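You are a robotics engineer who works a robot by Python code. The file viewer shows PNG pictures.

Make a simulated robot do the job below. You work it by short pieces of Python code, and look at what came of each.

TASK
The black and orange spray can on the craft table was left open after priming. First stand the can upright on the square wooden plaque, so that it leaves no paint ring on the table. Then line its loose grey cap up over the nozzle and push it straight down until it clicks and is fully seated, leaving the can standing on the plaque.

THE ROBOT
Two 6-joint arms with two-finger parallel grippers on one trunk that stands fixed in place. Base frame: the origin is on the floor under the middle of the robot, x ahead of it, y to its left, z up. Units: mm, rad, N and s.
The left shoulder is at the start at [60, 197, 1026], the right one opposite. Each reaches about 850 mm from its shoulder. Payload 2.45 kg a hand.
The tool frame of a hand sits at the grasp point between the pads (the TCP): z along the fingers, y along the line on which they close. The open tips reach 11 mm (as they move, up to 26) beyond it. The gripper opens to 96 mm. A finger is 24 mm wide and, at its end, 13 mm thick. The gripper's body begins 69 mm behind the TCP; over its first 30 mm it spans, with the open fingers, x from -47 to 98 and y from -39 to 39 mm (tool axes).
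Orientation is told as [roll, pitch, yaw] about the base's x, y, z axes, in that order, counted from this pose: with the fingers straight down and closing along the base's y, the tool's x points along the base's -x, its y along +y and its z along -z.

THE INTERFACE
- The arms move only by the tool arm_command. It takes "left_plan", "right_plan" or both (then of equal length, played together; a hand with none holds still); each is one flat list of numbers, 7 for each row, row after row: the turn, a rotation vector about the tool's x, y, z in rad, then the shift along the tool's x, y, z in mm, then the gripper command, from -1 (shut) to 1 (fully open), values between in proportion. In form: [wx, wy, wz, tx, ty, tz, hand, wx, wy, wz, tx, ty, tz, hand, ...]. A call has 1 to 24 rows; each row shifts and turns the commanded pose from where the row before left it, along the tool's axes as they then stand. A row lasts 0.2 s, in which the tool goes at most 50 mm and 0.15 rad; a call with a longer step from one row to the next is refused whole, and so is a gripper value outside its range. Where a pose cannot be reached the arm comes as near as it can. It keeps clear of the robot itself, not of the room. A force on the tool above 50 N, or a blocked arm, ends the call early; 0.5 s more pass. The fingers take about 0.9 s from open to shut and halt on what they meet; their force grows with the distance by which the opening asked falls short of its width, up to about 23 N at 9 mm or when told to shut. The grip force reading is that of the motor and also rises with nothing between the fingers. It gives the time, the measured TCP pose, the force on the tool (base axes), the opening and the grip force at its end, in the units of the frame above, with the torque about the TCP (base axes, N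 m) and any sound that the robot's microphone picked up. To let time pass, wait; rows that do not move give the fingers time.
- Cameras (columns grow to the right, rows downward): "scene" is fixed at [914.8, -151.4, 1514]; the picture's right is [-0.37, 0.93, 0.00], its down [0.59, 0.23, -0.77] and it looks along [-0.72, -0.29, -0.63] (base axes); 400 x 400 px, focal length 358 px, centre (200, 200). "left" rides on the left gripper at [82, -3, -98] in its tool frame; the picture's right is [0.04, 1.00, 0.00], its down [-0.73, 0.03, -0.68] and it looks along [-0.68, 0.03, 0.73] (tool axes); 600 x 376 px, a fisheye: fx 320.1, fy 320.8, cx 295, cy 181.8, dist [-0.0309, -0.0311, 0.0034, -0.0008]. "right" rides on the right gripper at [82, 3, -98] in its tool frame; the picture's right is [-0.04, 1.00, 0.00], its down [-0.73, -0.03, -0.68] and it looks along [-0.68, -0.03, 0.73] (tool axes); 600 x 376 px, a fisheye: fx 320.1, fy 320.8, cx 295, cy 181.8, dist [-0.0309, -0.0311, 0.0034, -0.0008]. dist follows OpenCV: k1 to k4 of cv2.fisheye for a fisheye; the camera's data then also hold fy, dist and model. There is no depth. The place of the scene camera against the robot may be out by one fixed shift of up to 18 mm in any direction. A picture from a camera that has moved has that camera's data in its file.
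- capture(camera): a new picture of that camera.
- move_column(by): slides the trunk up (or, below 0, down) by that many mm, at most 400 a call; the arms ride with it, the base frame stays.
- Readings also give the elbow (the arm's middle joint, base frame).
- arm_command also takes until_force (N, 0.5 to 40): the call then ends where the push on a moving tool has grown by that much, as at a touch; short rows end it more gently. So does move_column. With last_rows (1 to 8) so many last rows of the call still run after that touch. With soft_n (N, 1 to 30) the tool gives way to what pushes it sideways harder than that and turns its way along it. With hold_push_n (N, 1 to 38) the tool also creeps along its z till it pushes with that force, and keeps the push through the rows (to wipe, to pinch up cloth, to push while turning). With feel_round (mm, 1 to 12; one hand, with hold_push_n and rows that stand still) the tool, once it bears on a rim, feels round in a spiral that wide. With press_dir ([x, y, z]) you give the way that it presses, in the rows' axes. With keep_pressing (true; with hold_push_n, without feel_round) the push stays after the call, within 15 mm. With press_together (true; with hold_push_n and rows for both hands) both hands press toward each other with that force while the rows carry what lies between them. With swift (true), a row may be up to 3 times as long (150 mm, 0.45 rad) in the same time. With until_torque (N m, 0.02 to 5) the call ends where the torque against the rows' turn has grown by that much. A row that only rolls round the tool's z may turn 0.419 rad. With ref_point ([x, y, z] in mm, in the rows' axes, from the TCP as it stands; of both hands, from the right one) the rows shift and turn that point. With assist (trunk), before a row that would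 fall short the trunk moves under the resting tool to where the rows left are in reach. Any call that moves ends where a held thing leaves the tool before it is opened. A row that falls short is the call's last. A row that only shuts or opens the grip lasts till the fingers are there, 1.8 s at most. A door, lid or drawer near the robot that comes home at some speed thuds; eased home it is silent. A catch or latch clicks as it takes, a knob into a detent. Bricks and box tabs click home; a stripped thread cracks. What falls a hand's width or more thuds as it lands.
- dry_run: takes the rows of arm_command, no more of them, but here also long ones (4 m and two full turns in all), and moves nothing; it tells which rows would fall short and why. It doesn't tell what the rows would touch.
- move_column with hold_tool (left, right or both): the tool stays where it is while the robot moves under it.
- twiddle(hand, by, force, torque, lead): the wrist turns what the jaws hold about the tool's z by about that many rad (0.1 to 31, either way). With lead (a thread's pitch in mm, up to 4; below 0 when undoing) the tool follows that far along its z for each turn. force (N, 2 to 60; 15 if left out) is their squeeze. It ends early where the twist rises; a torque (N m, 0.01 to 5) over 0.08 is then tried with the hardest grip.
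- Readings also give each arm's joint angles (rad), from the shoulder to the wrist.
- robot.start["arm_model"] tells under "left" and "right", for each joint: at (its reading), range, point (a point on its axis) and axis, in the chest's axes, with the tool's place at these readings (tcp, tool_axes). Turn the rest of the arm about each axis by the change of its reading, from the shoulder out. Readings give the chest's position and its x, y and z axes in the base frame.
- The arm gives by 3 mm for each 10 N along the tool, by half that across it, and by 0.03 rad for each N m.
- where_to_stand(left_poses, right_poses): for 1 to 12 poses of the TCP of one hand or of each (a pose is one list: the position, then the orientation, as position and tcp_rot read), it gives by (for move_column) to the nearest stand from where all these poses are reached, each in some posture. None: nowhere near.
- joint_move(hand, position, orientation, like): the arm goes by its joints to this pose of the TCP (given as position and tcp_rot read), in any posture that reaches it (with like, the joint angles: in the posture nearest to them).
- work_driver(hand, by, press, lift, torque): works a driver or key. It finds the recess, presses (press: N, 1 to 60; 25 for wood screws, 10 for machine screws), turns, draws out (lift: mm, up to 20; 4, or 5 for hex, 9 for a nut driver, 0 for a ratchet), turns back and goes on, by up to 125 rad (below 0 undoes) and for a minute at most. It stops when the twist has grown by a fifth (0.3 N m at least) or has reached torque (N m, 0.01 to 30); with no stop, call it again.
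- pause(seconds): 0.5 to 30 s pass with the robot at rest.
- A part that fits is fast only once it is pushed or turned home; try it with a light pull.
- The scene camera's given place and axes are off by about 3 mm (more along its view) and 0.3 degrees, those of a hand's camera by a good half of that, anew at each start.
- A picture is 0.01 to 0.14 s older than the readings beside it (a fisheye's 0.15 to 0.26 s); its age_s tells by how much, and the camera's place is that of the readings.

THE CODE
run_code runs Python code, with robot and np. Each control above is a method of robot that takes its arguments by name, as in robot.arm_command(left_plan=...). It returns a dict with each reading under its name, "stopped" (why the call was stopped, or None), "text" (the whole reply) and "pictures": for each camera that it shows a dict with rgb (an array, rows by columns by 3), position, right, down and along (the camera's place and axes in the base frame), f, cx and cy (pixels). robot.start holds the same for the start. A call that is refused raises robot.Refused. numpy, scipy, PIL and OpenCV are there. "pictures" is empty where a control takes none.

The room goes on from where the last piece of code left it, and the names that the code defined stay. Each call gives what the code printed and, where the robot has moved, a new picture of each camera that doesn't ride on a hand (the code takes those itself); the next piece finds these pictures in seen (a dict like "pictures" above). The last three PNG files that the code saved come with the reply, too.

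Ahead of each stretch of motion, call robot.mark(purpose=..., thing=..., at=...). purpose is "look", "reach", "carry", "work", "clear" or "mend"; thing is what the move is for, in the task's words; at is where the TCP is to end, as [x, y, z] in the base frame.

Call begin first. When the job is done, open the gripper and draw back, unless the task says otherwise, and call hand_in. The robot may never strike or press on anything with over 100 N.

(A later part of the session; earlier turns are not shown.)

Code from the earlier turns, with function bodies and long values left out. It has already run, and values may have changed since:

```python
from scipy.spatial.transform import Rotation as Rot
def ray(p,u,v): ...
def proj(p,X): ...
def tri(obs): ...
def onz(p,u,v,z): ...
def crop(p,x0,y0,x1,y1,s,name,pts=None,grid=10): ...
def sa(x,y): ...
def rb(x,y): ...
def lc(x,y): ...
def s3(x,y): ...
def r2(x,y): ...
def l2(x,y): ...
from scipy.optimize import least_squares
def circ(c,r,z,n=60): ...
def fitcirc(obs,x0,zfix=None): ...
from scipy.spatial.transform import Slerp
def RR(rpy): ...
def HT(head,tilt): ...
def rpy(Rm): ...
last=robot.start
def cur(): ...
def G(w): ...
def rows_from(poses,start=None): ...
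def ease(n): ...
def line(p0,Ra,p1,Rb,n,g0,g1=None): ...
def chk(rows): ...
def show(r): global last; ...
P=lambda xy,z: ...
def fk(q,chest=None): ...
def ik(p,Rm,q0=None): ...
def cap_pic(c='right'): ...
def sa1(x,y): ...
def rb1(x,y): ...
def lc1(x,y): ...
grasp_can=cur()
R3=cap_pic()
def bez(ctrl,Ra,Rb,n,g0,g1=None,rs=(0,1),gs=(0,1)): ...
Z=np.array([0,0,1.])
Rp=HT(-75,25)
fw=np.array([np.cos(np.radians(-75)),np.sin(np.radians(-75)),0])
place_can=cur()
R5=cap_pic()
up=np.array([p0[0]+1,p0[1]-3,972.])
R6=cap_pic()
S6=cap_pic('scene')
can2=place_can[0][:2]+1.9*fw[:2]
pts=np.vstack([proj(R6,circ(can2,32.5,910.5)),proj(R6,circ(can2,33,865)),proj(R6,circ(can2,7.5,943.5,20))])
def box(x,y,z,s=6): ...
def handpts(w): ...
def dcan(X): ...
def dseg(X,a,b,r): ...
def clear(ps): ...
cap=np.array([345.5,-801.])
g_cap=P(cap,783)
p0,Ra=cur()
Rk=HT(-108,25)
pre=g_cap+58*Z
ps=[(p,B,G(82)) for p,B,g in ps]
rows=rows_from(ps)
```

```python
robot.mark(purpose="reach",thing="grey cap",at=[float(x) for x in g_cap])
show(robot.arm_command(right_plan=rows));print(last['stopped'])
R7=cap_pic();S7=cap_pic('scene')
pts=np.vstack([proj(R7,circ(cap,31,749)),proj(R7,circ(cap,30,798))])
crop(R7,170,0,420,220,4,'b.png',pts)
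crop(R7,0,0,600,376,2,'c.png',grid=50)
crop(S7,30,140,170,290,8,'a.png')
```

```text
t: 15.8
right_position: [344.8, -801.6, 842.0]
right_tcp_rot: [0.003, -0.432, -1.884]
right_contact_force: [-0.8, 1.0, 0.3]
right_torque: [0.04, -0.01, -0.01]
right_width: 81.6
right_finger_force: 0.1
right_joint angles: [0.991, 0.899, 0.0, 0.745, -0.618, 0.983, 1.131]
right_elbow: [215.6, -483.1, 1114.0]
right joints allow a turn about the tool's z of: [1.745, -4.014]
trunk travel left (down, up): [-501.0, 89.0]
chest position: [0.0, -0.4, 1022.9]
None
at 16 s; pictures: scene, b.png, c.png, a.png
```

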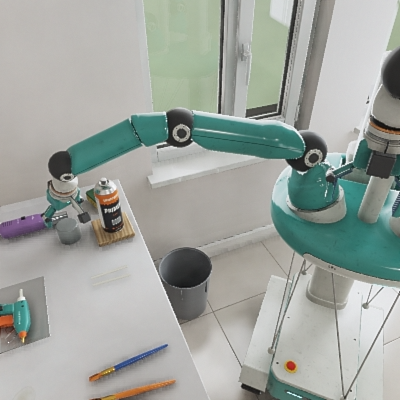

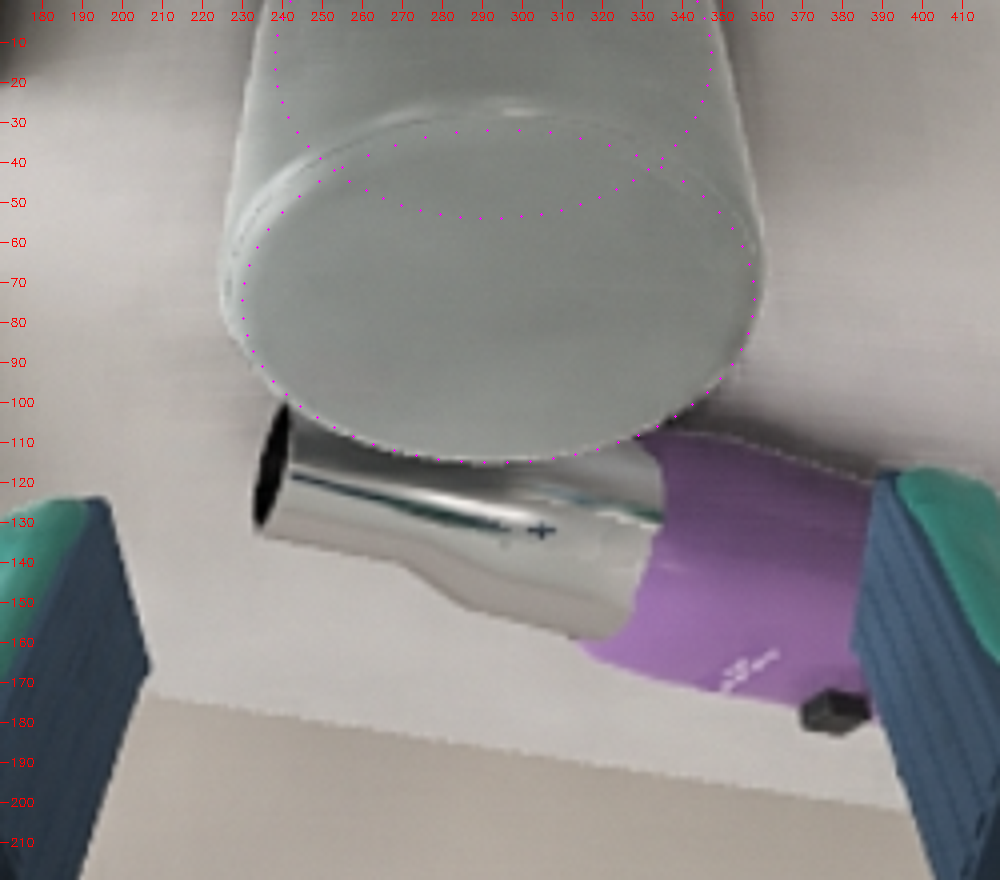

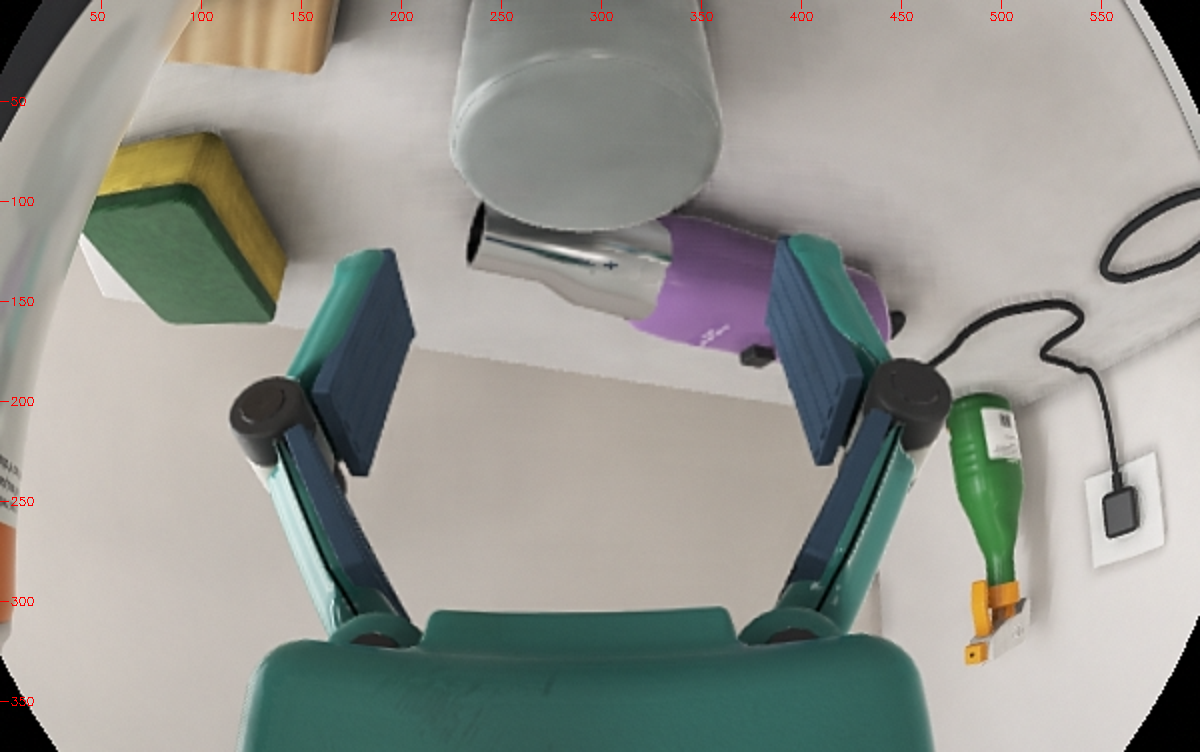

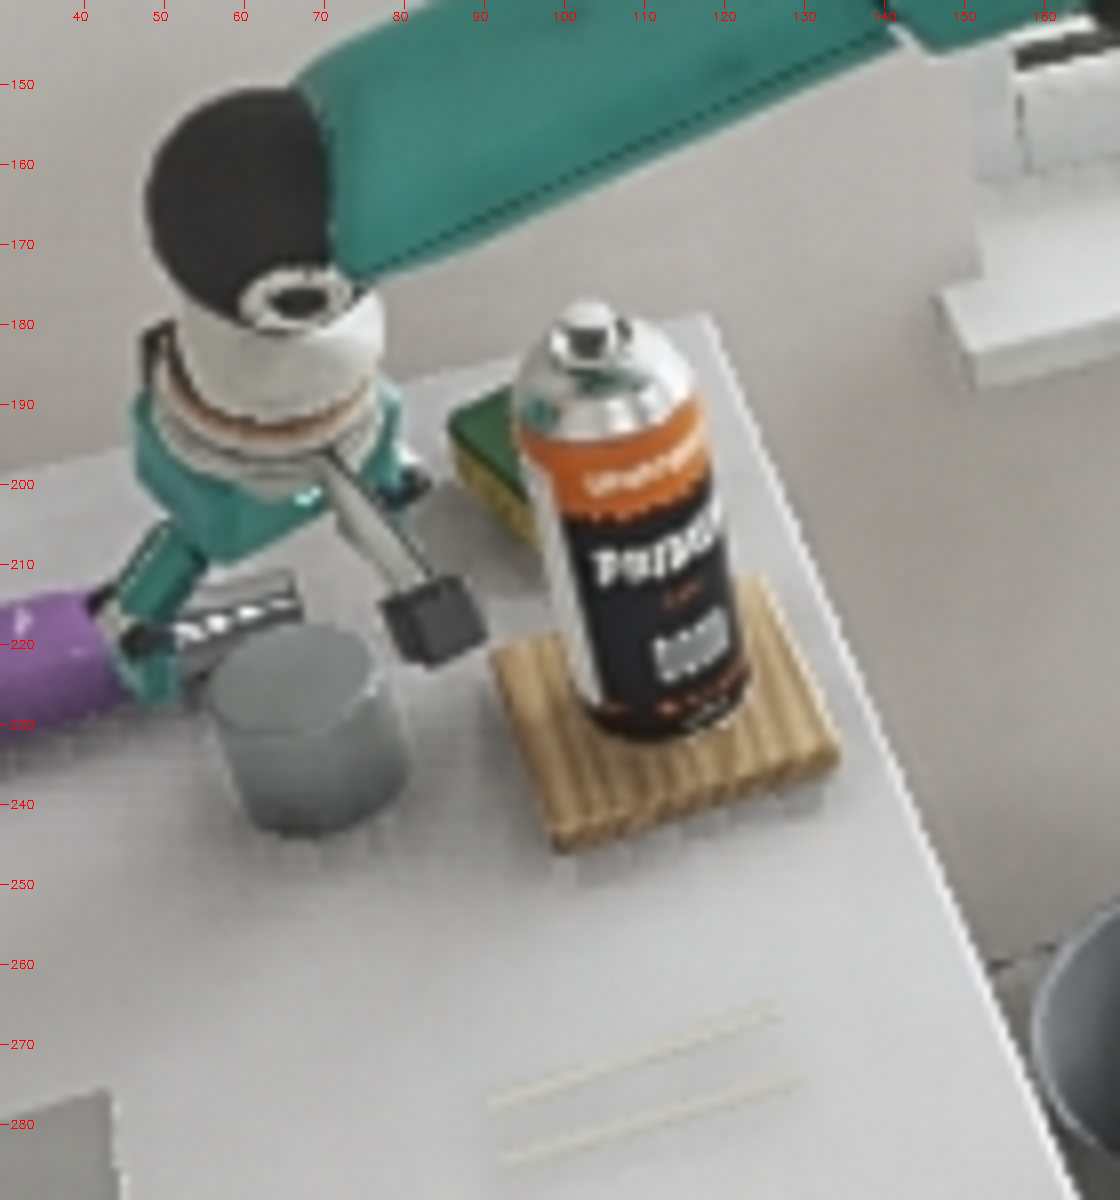

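```python
cap=np.array([345.2,-800.]);g_cap=P(cap,780.5)
ps=line(*cur(),g_cap,Rk,5,G(82))+[(g_cap,Rk,-1)]
rows=rows_from(ps);chk(rows)
show(robot.arm_command(right_plan=rows));print(last['stopped'])
grasp_cap=cur()
R8=cap_pic();S8=cap_pic('scene')
pts=np.vstack([proj(R8,circ(cap,32.5,749)),proj(R8,circ(cap,31,798))])
crop(R8,160,30,430,270,4,'b.png',pts)
crop(S8,30,140,170,290,8,'a.png')
```

```text
rows 6 max turn 0.001 max shift 16.1
t: 18.3
right_position: [345.5, -799.6, 779.9]
right_tcp_rot: [-0.008, -0.436, -1.88]
right_contact_force: [-0.6, 0.5, -0.8]
right_torque: [0.02, -0.01, -0.01]
right_width: 65.9
right_finger_force: 22.7
right_joint angles: [1.005, 1.005, 0.0, 0.738, -0.665, 0.899, 1.192]
right_elbow: [222.2, -488.9, 1079.1]
right joints allow a turn about the tool's z of: [1.745, -4.189]
trunk travel left (down, up): [-501.0, 89.0]
chest position: [0.0, -0.4, 1022.9]
None
at 18 s; pictures: scene, b.png, a.png
```

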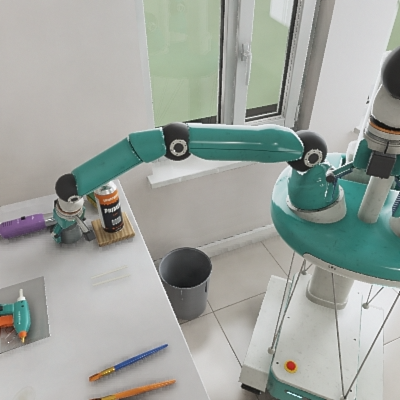

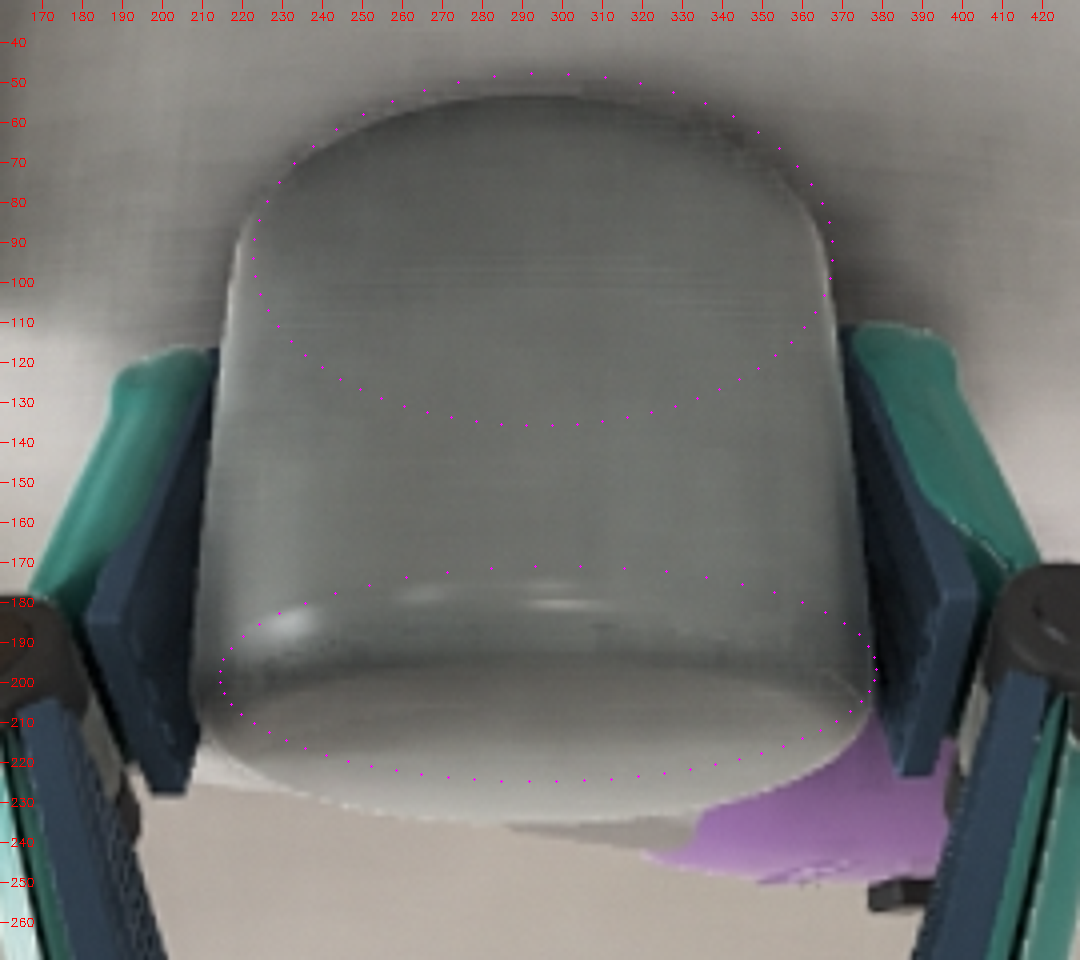

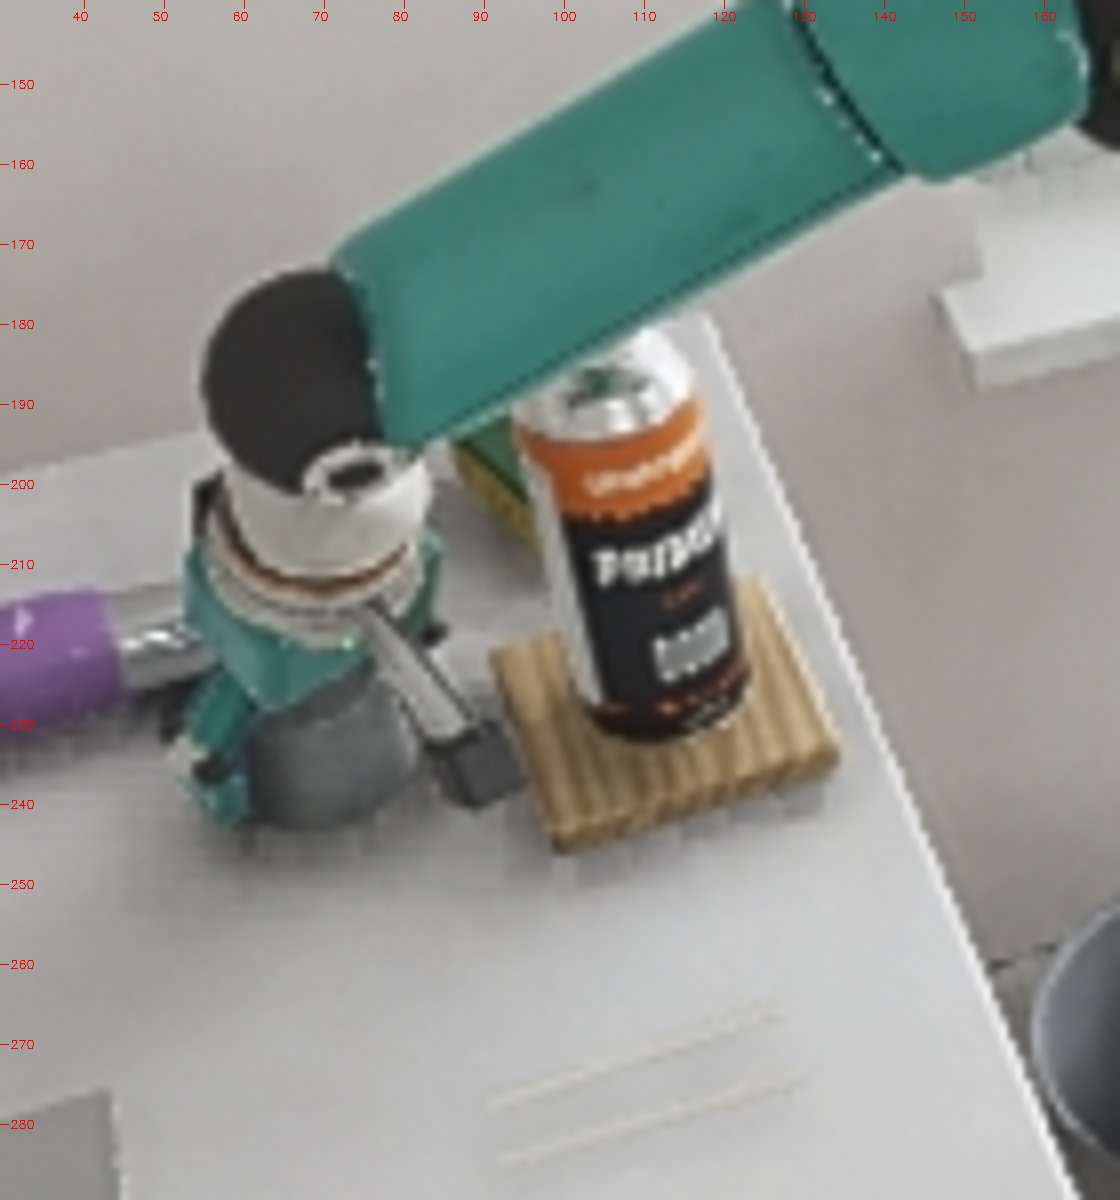

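```python
from scipy.ndimage import map_coordinates, gaussian_filter
def edge(p,u,v,n,span=3.,sig=.7):
    im=p.setdefault('_sm',np.stack([gaussian_filter(p['rgb'][...,c].astype(float),sig) for c in range(3)],-1))
    n=np.array(n,float);n/=np.linalg.norm(n);t=np.arange(-span,span+.01,.1);tt=np.array([-n[1],n[0]])
    pr=np.mean([[map_coordinates(im[...,c],[v+t*n[1]+k*tt[1],u+t*n[0]+k*tt[0]],order=3) for c in range(3)] for k in (-1,0,1)],0)
    g=np.linalg.norm(np.gradient(pr,axis=1),axis=0);i=g.argmax();return u+t[i]*n[0],v+t[i]*n[1],g[i]*10
def c8(x,y): return (160+x/4-.5,30+y/4-.5)
side8=[c8(*a) for a in [(232,265),(227,300),(222,335),(214,400),(206,480),(199,560),(193,640),(830,270),(836,310),(846,390),(856,470),(866,560),(874,640)]]
bot8=[c8(*a) for a in [(262,197),(300,162),(350,132),(420,106),(480,96),(540,95),(600,101),(670,119),(730,147),(780,187)]]
top8=[c8(*a) for a in [(230,755),(290,785),(370,806),(460,819),(540,822),(620,817),(720,800),(800,770),(845,742)]]
side8=[edge(R8,u,v,(1,0),1.5)[:2] for u,v in side8]
bot8=[edge(R8,u,v,((u-292)/150,-.6),1.5)[:2] for u,v in bot8]
top8=[edge(R8,u,v,((u-292)/200,.7),1.5)[:2] for u,v in top8]
def axis(a,b): n=np.array([a,b,1.]);return n/np.linalg.norm(n)
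def r_side(p,pts,c,n,r):
    out=[]
    for u,v in pts:
        o,d=ray(p,u,v);m=np.cross(d,n);out.append(abs((o-c)@m)/np.linalg.norm(m)-r)
    return out
def r_circ(p,pts,c,n,r):
    e1=np.cross(n,[0,1,0]);e1/=np.linalg.norm(e1);e2=np.cross(n,e1);t=np.linspace(0,2*np.pi,721)
    uv=proj(p,c+r*(np.outer(np.cos(t),e1)+np.outer(np.sin(t),e2)));out=[]
    for q in pts:
        i=np.linalg.norm(uv[:-1]-q,axis=1).argmin();T=uv[i+1]-uv[i];T/=np.linalg.norm(T);w=np.array(q)-uv[i];out.append((T[0]*w[1]-T[1]*w[0])*.4)
    return out
def hframe(pose):
    p,B=pose;f=B[:,2].copy();f[2]=0;f/=np.linalg.norm(f);return np.stack([f,np.cross(Z,f),Z],1)
H8=hframe(grasp_cap)
for free in (0,1):
    def res(x):
        c=x[:3];n=axis(x[3]*free,x[4]*free)
        return np.r_[r_side(R8,side8,c,n,33),r_circ(R8,bot8,c,n,33),r_circ(R8,top8,c+x[5]*n,n,x[6]),x[3:5]*.01]
    s=least_squares(res,[345,-800,750,0,0,50,31.5],x_scale=[1,1,1,.02,.02,1,1])
    print('cap',s.x.round(3),'rms',s.fun.std().round(2),'in hand (fwd,left,up)',(H8.T@(s.x[:3]-grasp_cap[0])).round(2),(H8.T@axis(*s.x[3:5])).round(3))
# can in the hand at touch-down
def c3(x,y): return (100+x/3-.5,y/3-.5)
side5=[edge(R5,*c3(*a),(1,0),2)[:2] for a in [(342,380),(334,460),(325,530),(319,600),(770,140),(790,245),(818,410),(830,490),(838,560),(842,610)]]
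sh5=[edge(R5,*c3(*a),((a[0]-580)/600,-1),2)[:2] for a in [(350,628),(400,606),(460,592),(520,585),(580,582),(640,584),(700,590),(760,603),(810,622)]]
H5=hframe(place_can)
s=least_squares(lambda x:np.r_[r_side(R5,side5,x[:3],Z,33),r_circ(R5,sh5,x[:3],Z,x[3])],[273,-695,910,33],loss='soft_l1',f_scale=.3)
print('can',s.x.round(2),s.fun.round(1),(H5.T@(s.x[:3]-place_can[0])).round(2))
crop(R8,160,30,430,270,4,'b.png',side8+bot8+top8)
```

```text
cap [ 343.446 -800.498  751.256    0.      -0.      51.508   30.174] rms 0.29 in hand (fwd,left,up) [  1.51  -1.65 -28.64] [-0.  0.  1.]
cap [ 3.43653e+02 -8.00132e+02  7.51065e+02 -1.00000e-02 -1.90000e-02
  5.21400e+01  2.97890e+01] rms 0.28 in hand (fwd,left,up) [  1.1   -1.58 -28.84] [ 0.021 -0.003  1.   ]
can [ 271.79 -694.01  911.89   31.87] [ 0.1  0.1 -0.1 -0.1 -0.5  0.1  0.   0.1  0.1 -0.   0.   0.  -0.1  0.
 -0.2  0.   0.   0.3 -0.1] [ 0.29 -0.91 24.39]
at 18 s; pictures: b.png
```

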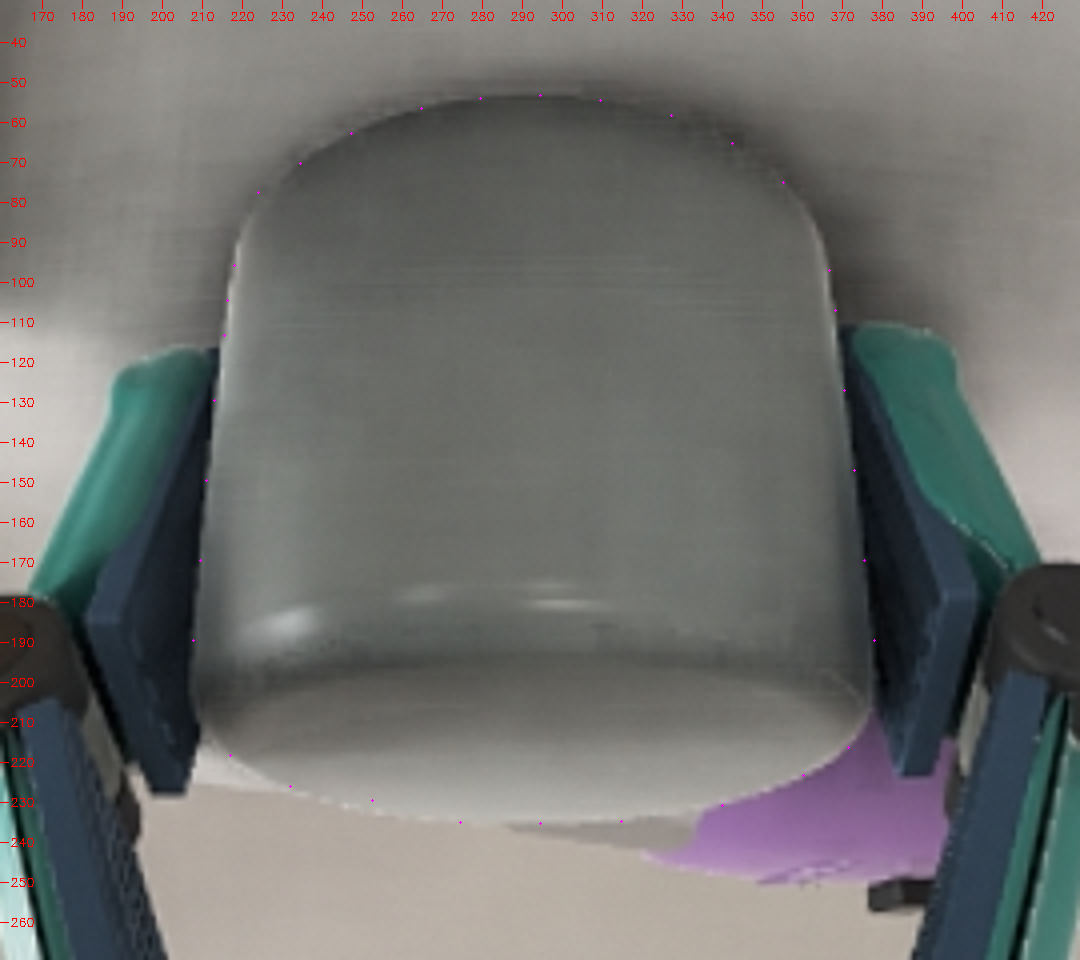

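```python
can2=np.array([272.2,-694.3])
p0,Ra=cur()
hov=np.array([273.0,-692.5,982.])
ps=bez([p0,p0+[6,-2,150],p0+[8,-4,255],hov+[22,-30,28],hov],Ra,Rp,13,-1,rs=(.52,.97))
clear(ps)
mc=[]
for (a,_,_),(b,_,_) in zip(ps[:-1],ps[1:]):
    mc.append(min(dcan(np.vstack([circ(p,r,p[2]-29) for r in (33,25,15,5)])) for p in np.linspace(a,b,5)))
print(np.round(mc))
rows=rows_from(ps);chk(rows);d=robot.dry_run(right_plan=rows)['text'];print(d)
```

```text
[ 346. -800.  792.] can wrist 25 gun 40 ik 0.0 [ 1.    0.99  0.    0.74 -0.66  0.92  1.18]
[ 347. -800.  810.] can knuckle 27 gun 46 ik 0.0 [ 0.99  0.96 -0.    0.74 -0.65  0.94  1.17]
[ 347. -800.  834.] can knuckle 28 gun 60 ik 0.0 [ 0.99  0.92  0.    0.73 -0.63  0.98  1.15]
[ 348. -800.  862.] can knuckle 28 gun 82 ik 0.0 [ 0.97  0.88 -0.    0.72 -0.62  1.03  1.12]
[ 348. -799.  892.] can knuckle 28 gun 108 ik 0.0 [ 0.96  0.84 -0.    0.7  -0.61  1.09  1.09]
[ 346. -795.  924.] can knuckle 35 gun 138 ik 0.0 [ 0.95  0.8  -0.    0.69 -0.59  1.14  1.06]
[ 342. -789.  956.] can knuckle 48 gun 168 ik 0.0 [ 0.94  0.72 -0.    0.75 -0.58  1.15  1.02]
[ 333. -776.  983.] can finger 60 gun 196 ik 0.0 [ 0.95  0.58  0.    0.93 -0.56  1.07  0.91]
[ 318. -755.  999.] can finger 58 gun 217 ik 0.0 [ 0.96  0.43 -0.    1.14 -0.53  0.96  0.81]
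[ 302. -733. 1002.] can finger 46 gun 227 ik 0.0 [ 0.98  0.32 -0.    1.34 -0.51  0.85  0.71]
[ 289. -714.  996.] can finger 35 gun 230 ik 0.0 [ 1.01  0.24  0.    1.49 -0.48  0.74  0.61]
[ 279. -701.  989.] can finger 29 gun 231 ik 0.0 [ 1.04  0.19  0.    1.59 -0.44  0.66  0.52]
[ 273. -692.  982.] can finger 27 gun 230 ik 0.0 [ 1.04  0.17 -0.    1.65 -0.45  0.62  0.52]
[63. 63. 64. 63. 59. 52. 50. 44. 30. 23. 16.  9.]
rows 13 max turn 0.128 max shift 32.6
every row is in reach
at 18 s; pictures: scene
```

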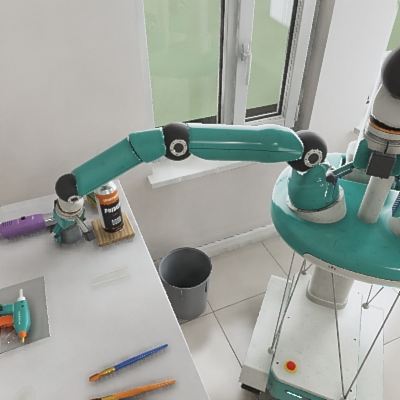

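```python
robot.mark(purpose="carry",thing="grey cap",at=[float(x) for x in hov])
show(robot.arm_command(right_plan=rows));print(last['stopped'])
R9=cap_pic();S9=cap_pic('scene');pose9=cur();H9=hframe(pose9)
cc=pose9[0]+H9@[1.4,-1.6,-28.7];print('cap bottom centre',cc)
pts=np.vstack([proj(R9,circ(can2,32.5,911.5)),proj(R9,circ(cc,33,cc[2]))])
crop(R9,160,0,430,260,4,'b.png',list(pts)+top8)
crop(S9,50,120,170,260,8,'a.png')
```

```text
t: 21.5
right_position: [271.2, -690.3, 980.8]
right_tcp_rot: [0.005, -0.441, -1.31]
right_contact_force: [0.4, 0.2, 1.0]
right_torque: [-0.01, 0.01, -0.01]
right_width: 65.9
right_finger_force: 22.4
right_joint angles: [1.049, 0.162, 0.0, 1.672, -0.454, 0.606, 0.522]
right_elbow: [107.1, -380.1, 1302.7]
right joints allow a turn about the tool's z of: [2.443, -3.491]
trunk travel left (down, up): [-501.0, 89.0]
chest position: [-0.1, -0.4, 1022.9]
None
cap bottom centre [ 270.03585173 -692.0789769   952.1       ]
at 22 s; pictures: scene, b.png, a.png
```

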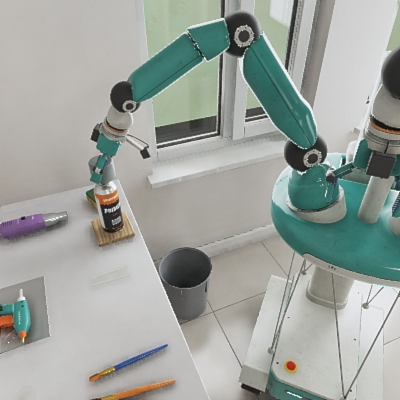

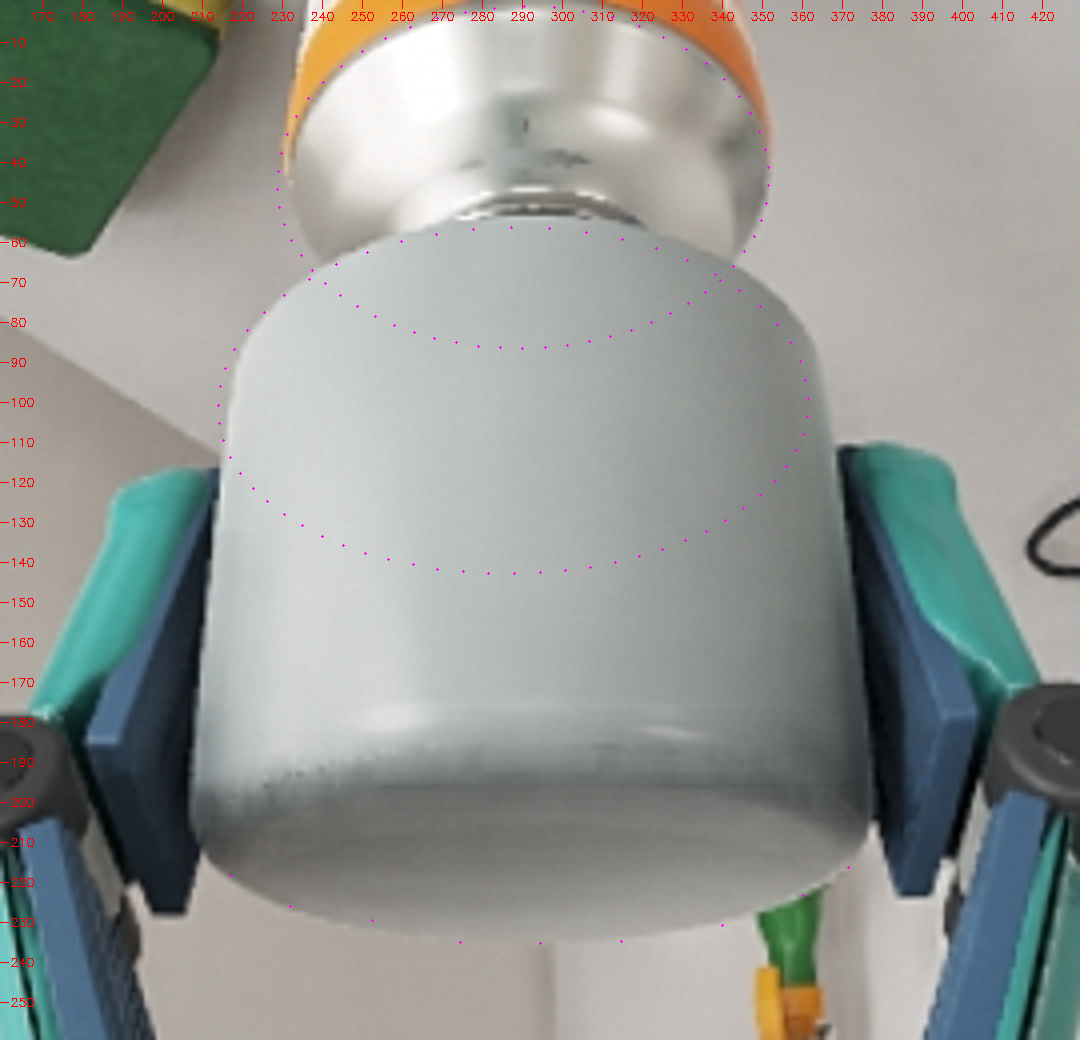

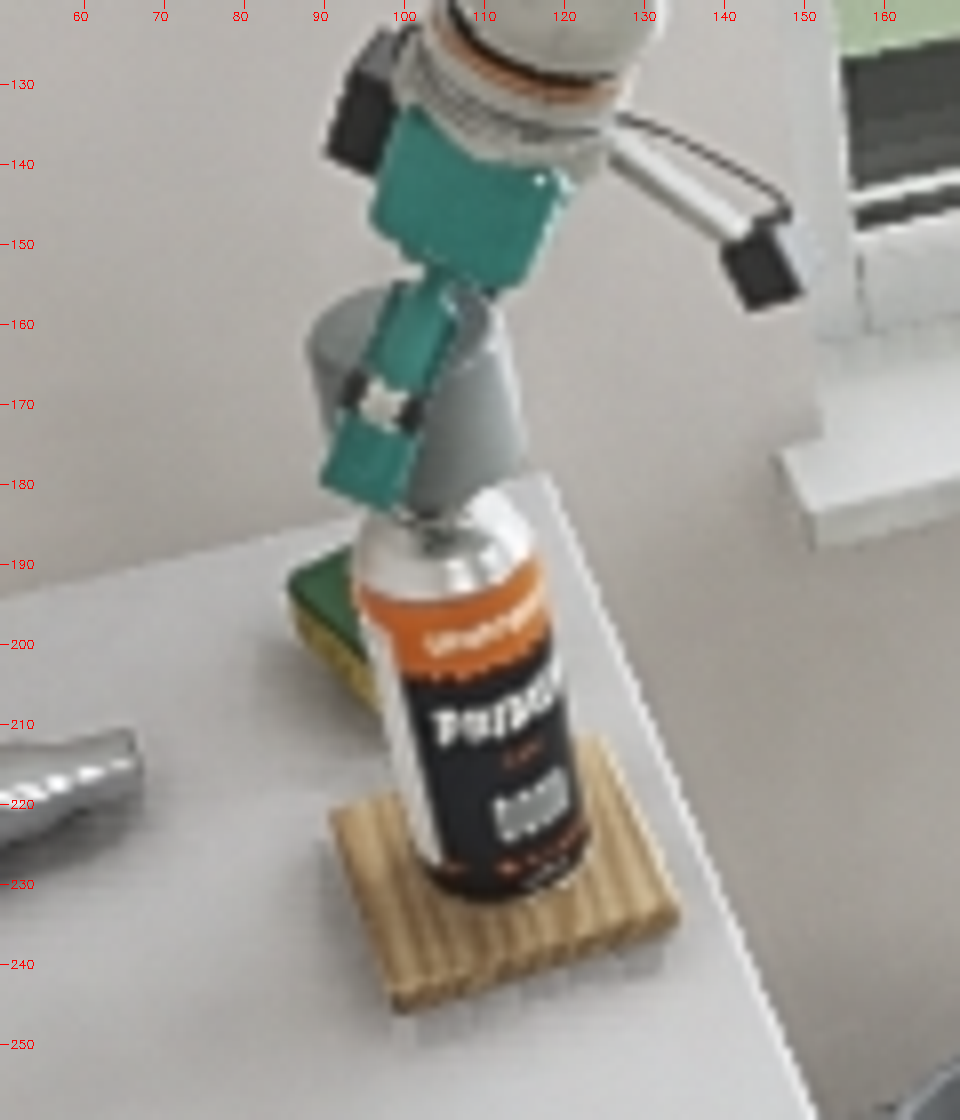

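```python
r=robot.capture(camera='right');print(r['text']);print({k:v for k,v in r['pictures']['right'].items() if k!='rgb'})
for nm,p,po in [('R3',R3,grasp_can),('R5',R5,place_can),('R8',R8,grasp_cap),('R9',R9,pose9)]:
    print(nm,(po[1].T@(p['position']-po[0])).round(2),(po[1].T@p['along']).round(4),(po[1].T@p['right']).round(4))
def c9(x,y): return (160+x/4-.5,y/4-.5)
def fitcap(p,free=0):
    sd=[edge(p,u,v,(1,0),2)[:2] for u,v in side8];bt=[edge(p,u,v,((u-292)/150,-.6),2)[:2] for u,v in bot8+[c9(245,345),c9(815,345)]]
    def res(x):
        c=x[:3];n=axis(x[3]*free,x[4]*free)
        return np.r_[r_side(p,sd,c,n,33),r_circ(p,bt,c,n,33),x[3:5]*.01]
    s=least_squares(res,list(cur()[0]-29*Z)+[0,0],x_scale=[1,1,1,.02,.02],loss='soft_l1',f_scale=.2)
    return s.x,s.fun.std(),sd+bt
for f in (0,1):
    x,e,cp=fitcap(R9,f);print('cap',x.round(3),e.round(2))
side9=[edge(R9,*c9(*a),(1,0),1.5)[:2] for a in [(283,150),(287,115),(293,80),(771,125),(766,90),(759,55)]]
sh9=[edge(R9,*c9(*a),((a[0]-528)/240,(a[1]-180)/130),2)[:2] for a in [(300,125),(325,88),(365,52),(420,22),(480,8),(560,7),(620,17),(680,42),(730,82),(758,122)]]
s=least_squares(lambda x:np.r_[r_side(R9,side9,x[:3],Z,33),r_circ(R9,sh9,x[:3],Z,31.87)],[273,-695,910],loss='soft_l1',f_scale=.2);print('can free z',s.x.round(2),s.fun.round(1))
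s=least_squares(lambda x:np.r_[r_side(R9,side9,P(x,911.5),Z,33),r_circ(R9,sh9,P(x,911.5),Z,31.87)],[273,-695],loss='soft_l1',f_scale=.2);print('can',s.x.round(2),s.fun.round(1))
crop(R9,160,0,430,260,4,'b.png',cp+side9+sh9)
```

```text
taken
{'position': array([ 245.4, -577. , 1035.3]), 'right': array([0.9748, 0.2223, 0.0205]), 'down': array([ 0.0645, -0.3682,  0.9275]), 'along': array([ 0.2138, -0.9028, -0.3733]), 'f': 320.1, 'cx': 295.0, 'cy': 181.8, 'fy': 320.8, 'dist': array([-0.0309, -0.0311,  0.0034, -0.0008]), 'model': 'fisheye', 'age_s': 0.22}
R3 [ 81.4    3.22 -98.51] [-0.6768 -0.028   0.7356] [-0.0398  0.9992  0.0015]
R5 [ 81.2    3.35 -98.94] [-0.6769 -0.0263  0.7355] [-3.900e-02  9.993e-01 -2.000e-04]
R8 [ 80.63   2.77 -99.37] [-0.6793 -0.0279  0.7335] [-4.050e-02  9.991e-01  6.000e-04]
R9 [ 81.75   4.78 -98.83] [-0.6793 -0.0299  0.7333] [-0.0418  0.9992  0.0021]
cap [ 271.545 -691.276  950.867    0.       0.   ] 0.18
cap [ 2.71557e+02 -6.90950e+02  9.50618e+02  0.00000e+00 -2.20000e-02] 0.16
can free z [ 273.05 -694.38  909.17] [ 0.1  0.3  0.1 -0.1 -0.1 -0.1 -0.4 -0.4 -0.4 -0.5  0.4  0.   0.2  0.2
 -0.1  0.8]
can [ 272.93 -693.2 ] [-0.1  0.1 -0.1 -0.5 -0.6 -0.6 -0.4 -0.2 -0.2 -0.2  0.7  0.3  0.4  0.4
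 -0.1  0.6]
at 22 s; pictures: b.png
```

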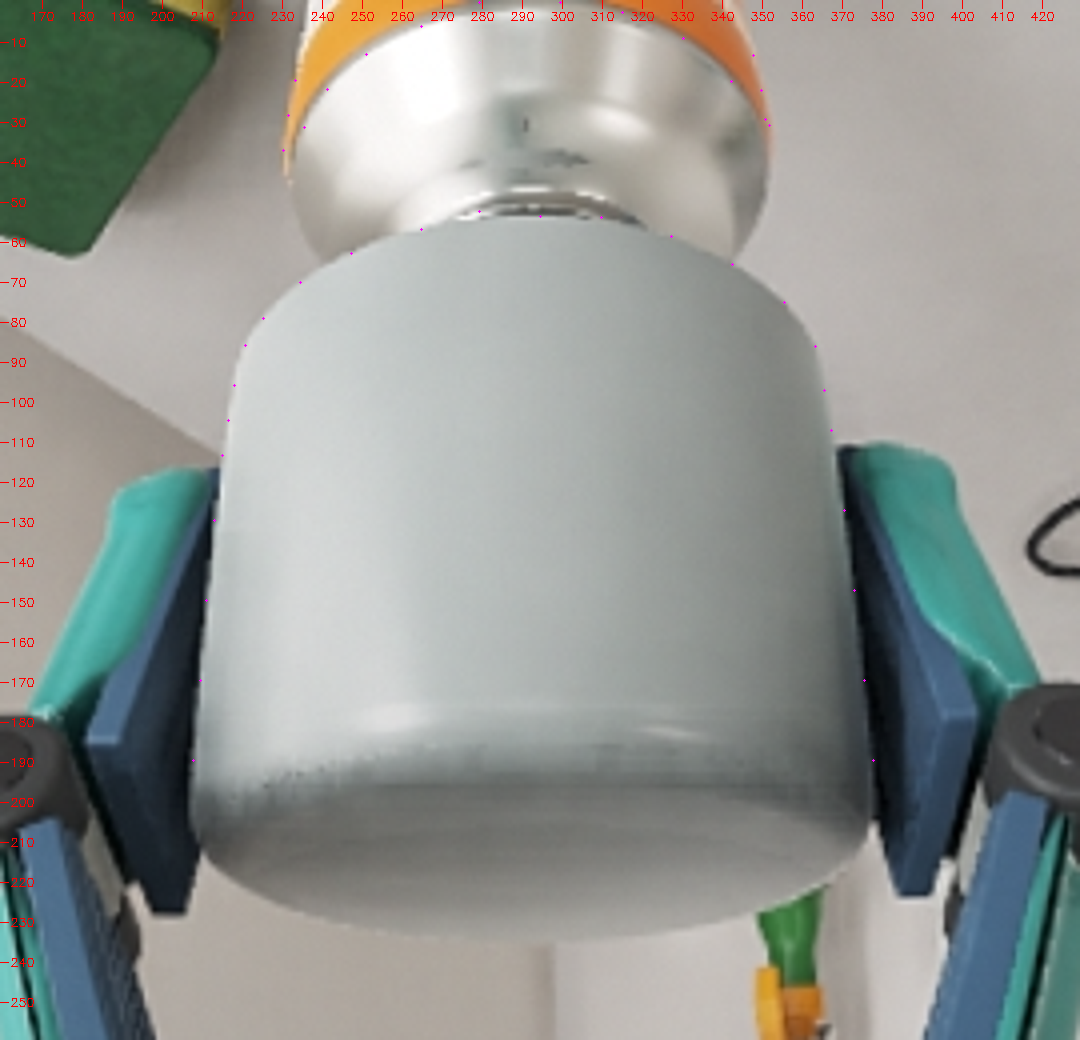

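```python
for nm,p in [('R3',R3),('R5',R5),('R8',R8),('R9',R9)]: print(nm,p['right'][2],p['along'][2])
p0,Ra=cur()
Rb=Slerp([0,1],Rot.from_matrix([Ra,Rp]))(.8).as_matrix()
d=np.array([1.4,-2.5,0])
robot.mark(purpose="carry",thing="grey cap",at=[float(x) for x in p0+d-39*Z])
ps=[(p0+d*a-z*Z,Rb,-1) for a,z in [(.5,4),(1,9),(1,14),(1,19),(1,24),(1,27)]]
show(robot.arm_command(right_plan=rows_from(ps),until_force=4));print(last['stopped'])
R10=cap_pic();S10=cap_pic('scene')
x,e,cp=fitcap(R10);print('cap',x.round(2),e.round(2), R10['right'][2],R10['along'][2])
crop(R10,160,0,430,260,4,'b.png',cp)
crop(S10,50,120,170,260,8,'a.png')
```

```text
R3 0.0146 -0.38
R5 0.0139 -0.3817
R8 0.0093 -0.3778
R9 0.0205 -0.3733
t: 23.1
right_position: [273.2, -693.4, 954.5]
right_tcp_rot: [0.0, -0.432, -1.312]
right_contact_force: [0.7, -0.1, -0.7]
right_torque: [0.0, -0.05, 0.0]
right_width: 65.9
right_finger_force: 22.2
right_joint angles: [1.061, 0.211, 0.0, 1.684, -0.476, 0.553, 0.546]
right_elbow: [111.9, -393.8, 1296.0]
right joints allow a turn about the tool's z of: [2.443, -3.491]
trunk travel left (down, up): [-501.0, 89.0]
chest position: [-0.1, -0.3, 1022.9]
None
cap [ 273.13 -695.47  925.35    0.      0.  ] 0.27 0.017 -0.3813
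at 23 s; pictures: scene, b.png, a.png
```

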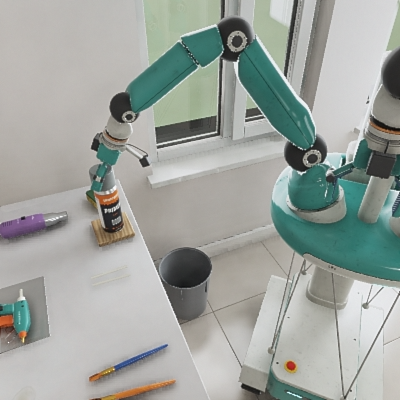

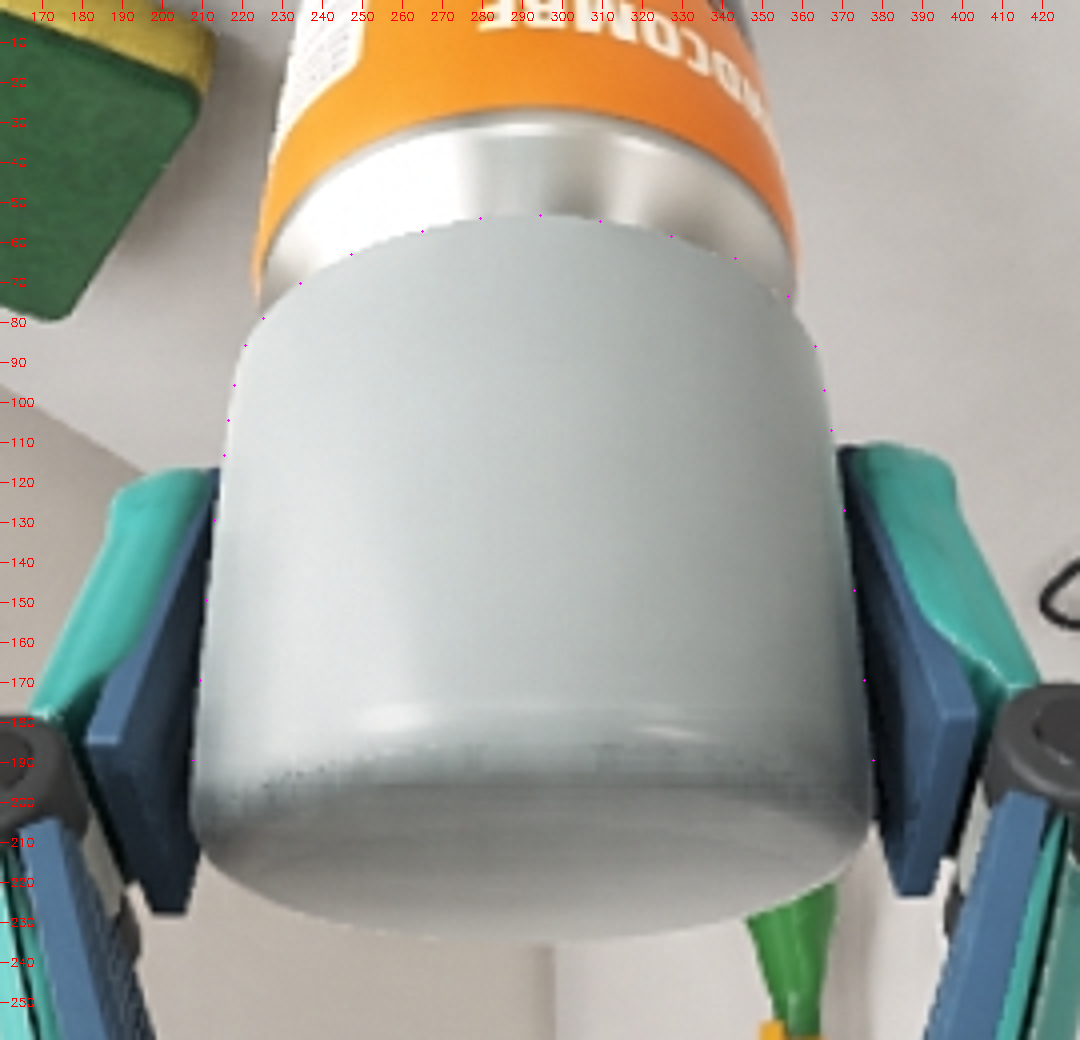

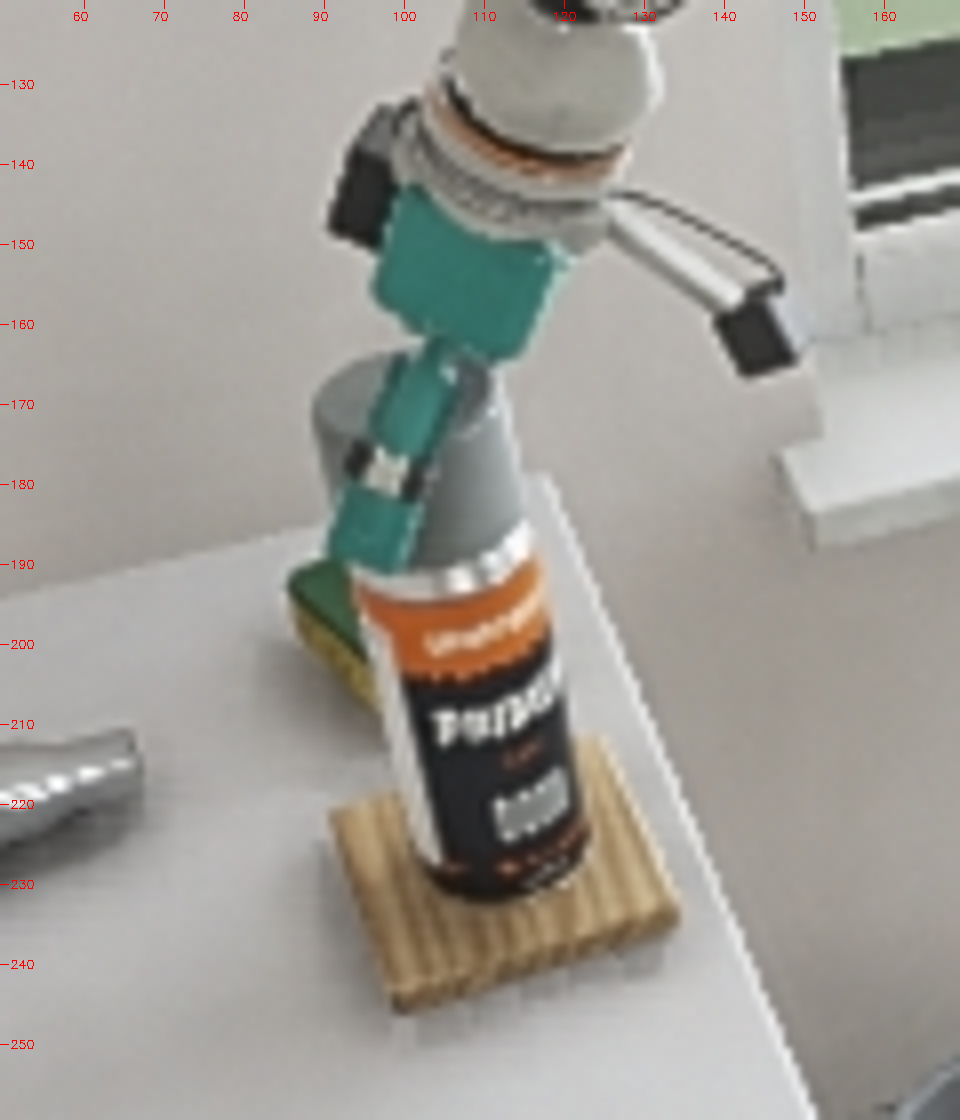

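```python
side10=[edge(R10,*c9(*a),(1,0),1.5)[:2] for a in [(253,260),(257,220),(263,180),(272,130),(282,70),(798,240),(793,200),(784,160),(773,110),(763,60)]]
sh10=[edge(R10,*c9(*a),((a[0]-528)/260,(a[1]-290)/130),1.5)[:2] for a in [(275,242),(305,198),(350,160),(410,126),(470,110),(530,106),(590,110),(650,125),(710,155),(760,200),(785,240)]]
s=least_squares(lambda x:np.r_[r_side(R10,side10,x[:3],Z,33),r_circ(R10,sh10,x[:3],Z,x[3])],[273,-695,910,32],loss='soft_l1',f_scale=.2);print('can free',s.x.round(2),s.fun.round(1))
s=least_squares(lambda x:np.r_[r_side(R10,side10,x[:3],Z,33),r_circ(R10,sh10,x[:3],Z,31.87)],[273,-695,910],loss='soft_l1',f_scale=.2);print('can free z',s.x.round(2),s.fun.round(1))
s=least_squares(lambda x:np.r_[r_side(R10,side10,P(x,911.5),Z,33),r_circ(R10,sh10,P(x,911.5),Z,31.87)],[273,-695],loss='soft_l1',f_scale=.2);print('can',s.x.round(2),s.fun.round(1))
print('can sides vs cap axis',np.round(r_side(R10,side10,x[:3],Z,33),2))
print('cap sides vs cap axis',np.round(r_side(R10,cp[:13],x[:3],Z,33),2))
```

```text
can free [ 273.06 -695.32  907.19   31.02] [ 0.1  0.  -0.   0.   0.2 -0.2 -0.1 -0.2  0.4 -0.  -0.2 -0.5  0.  -0.
  0.1  0.1 -0.3  0.   0.   0.1  0.3]
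can free z [ 273.05 -695.54  908.2 ] [ 0.1  0.  -0.   0.   0.2 -0.1  0.1 -0.1  0.5  0.1 -0.7 -0.8 -0.   0.
  0.2  0.2 -0.1  0.1 -0.  -0.2 -0.2]
can [ 272.72 -693.47] [-0.3 -0.5 -0.5 -0.5 -0.3 -0.8 -0.7 -0.8 -0.2 -0.6 -0.9 -0.6  0.3  0.5
  0.7  0.7  0.3  0.5  0.2 -0.3 -0.6]
can sides vs cap axis [ 0.21  0.08  0.03  0.08  0.25 -0.22 -0.05 -0.18  0.42 -0.02]
cap sides vs cap axis [ 0.03  0.11  0.    0.16 -0.03 -0.21 -0.26  0.03  0.03  0.07 -0.08 -0.36
 -0.37]
at 23 s; pictures: none, as the robot has not moved
```

```python
p0,Ra=cur()
robot.mark(purpose="work",thing="grey cap",at=[float(x) for x in p0-17*Z])
dn=Rp.T@(-Z)
steps=[3,4,3,2]+[1.5]*11
rows=[float(v) for s_ in steps for v in [0,0,0,*(dn*s_),-1]]
show(robot.arm_command(right_plan=rows,until_force=28));print(last['stopped'])
R11=cap_pic();S11=cap_pic('scene')
crop(R11,160,0,430,280,4,'b.png',cp+top8)
crop(S11,50,120,170,260,8,'a.png')
```

```text
t: 26.3
right_position: [273.4, -694.1, 936.0]
right_tcp_rot: [0.0, -0.446, -1.305]
right_contact_force: [-1.0, 1.0, 15.8]
right_torque: [0.01, 0.11, 0.12]
right_width: 65.9
right_finger_force: 22.5
right_joint angles: [1.068, 0.241, 0.0, 1.716, -0.534, 0.489, 0.6]
right_elbow: [111.3, -401.1, 1289.1]
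right joints allow a turn about the tool's z of: [2.269, -3.665]
trunk travel left (down, up): [-501.0, 89.0]
chest position: [0.1, 1.4, 1024.5]
heard: snap
None
at 26 s; pictures: scene, b.png, a.png
```

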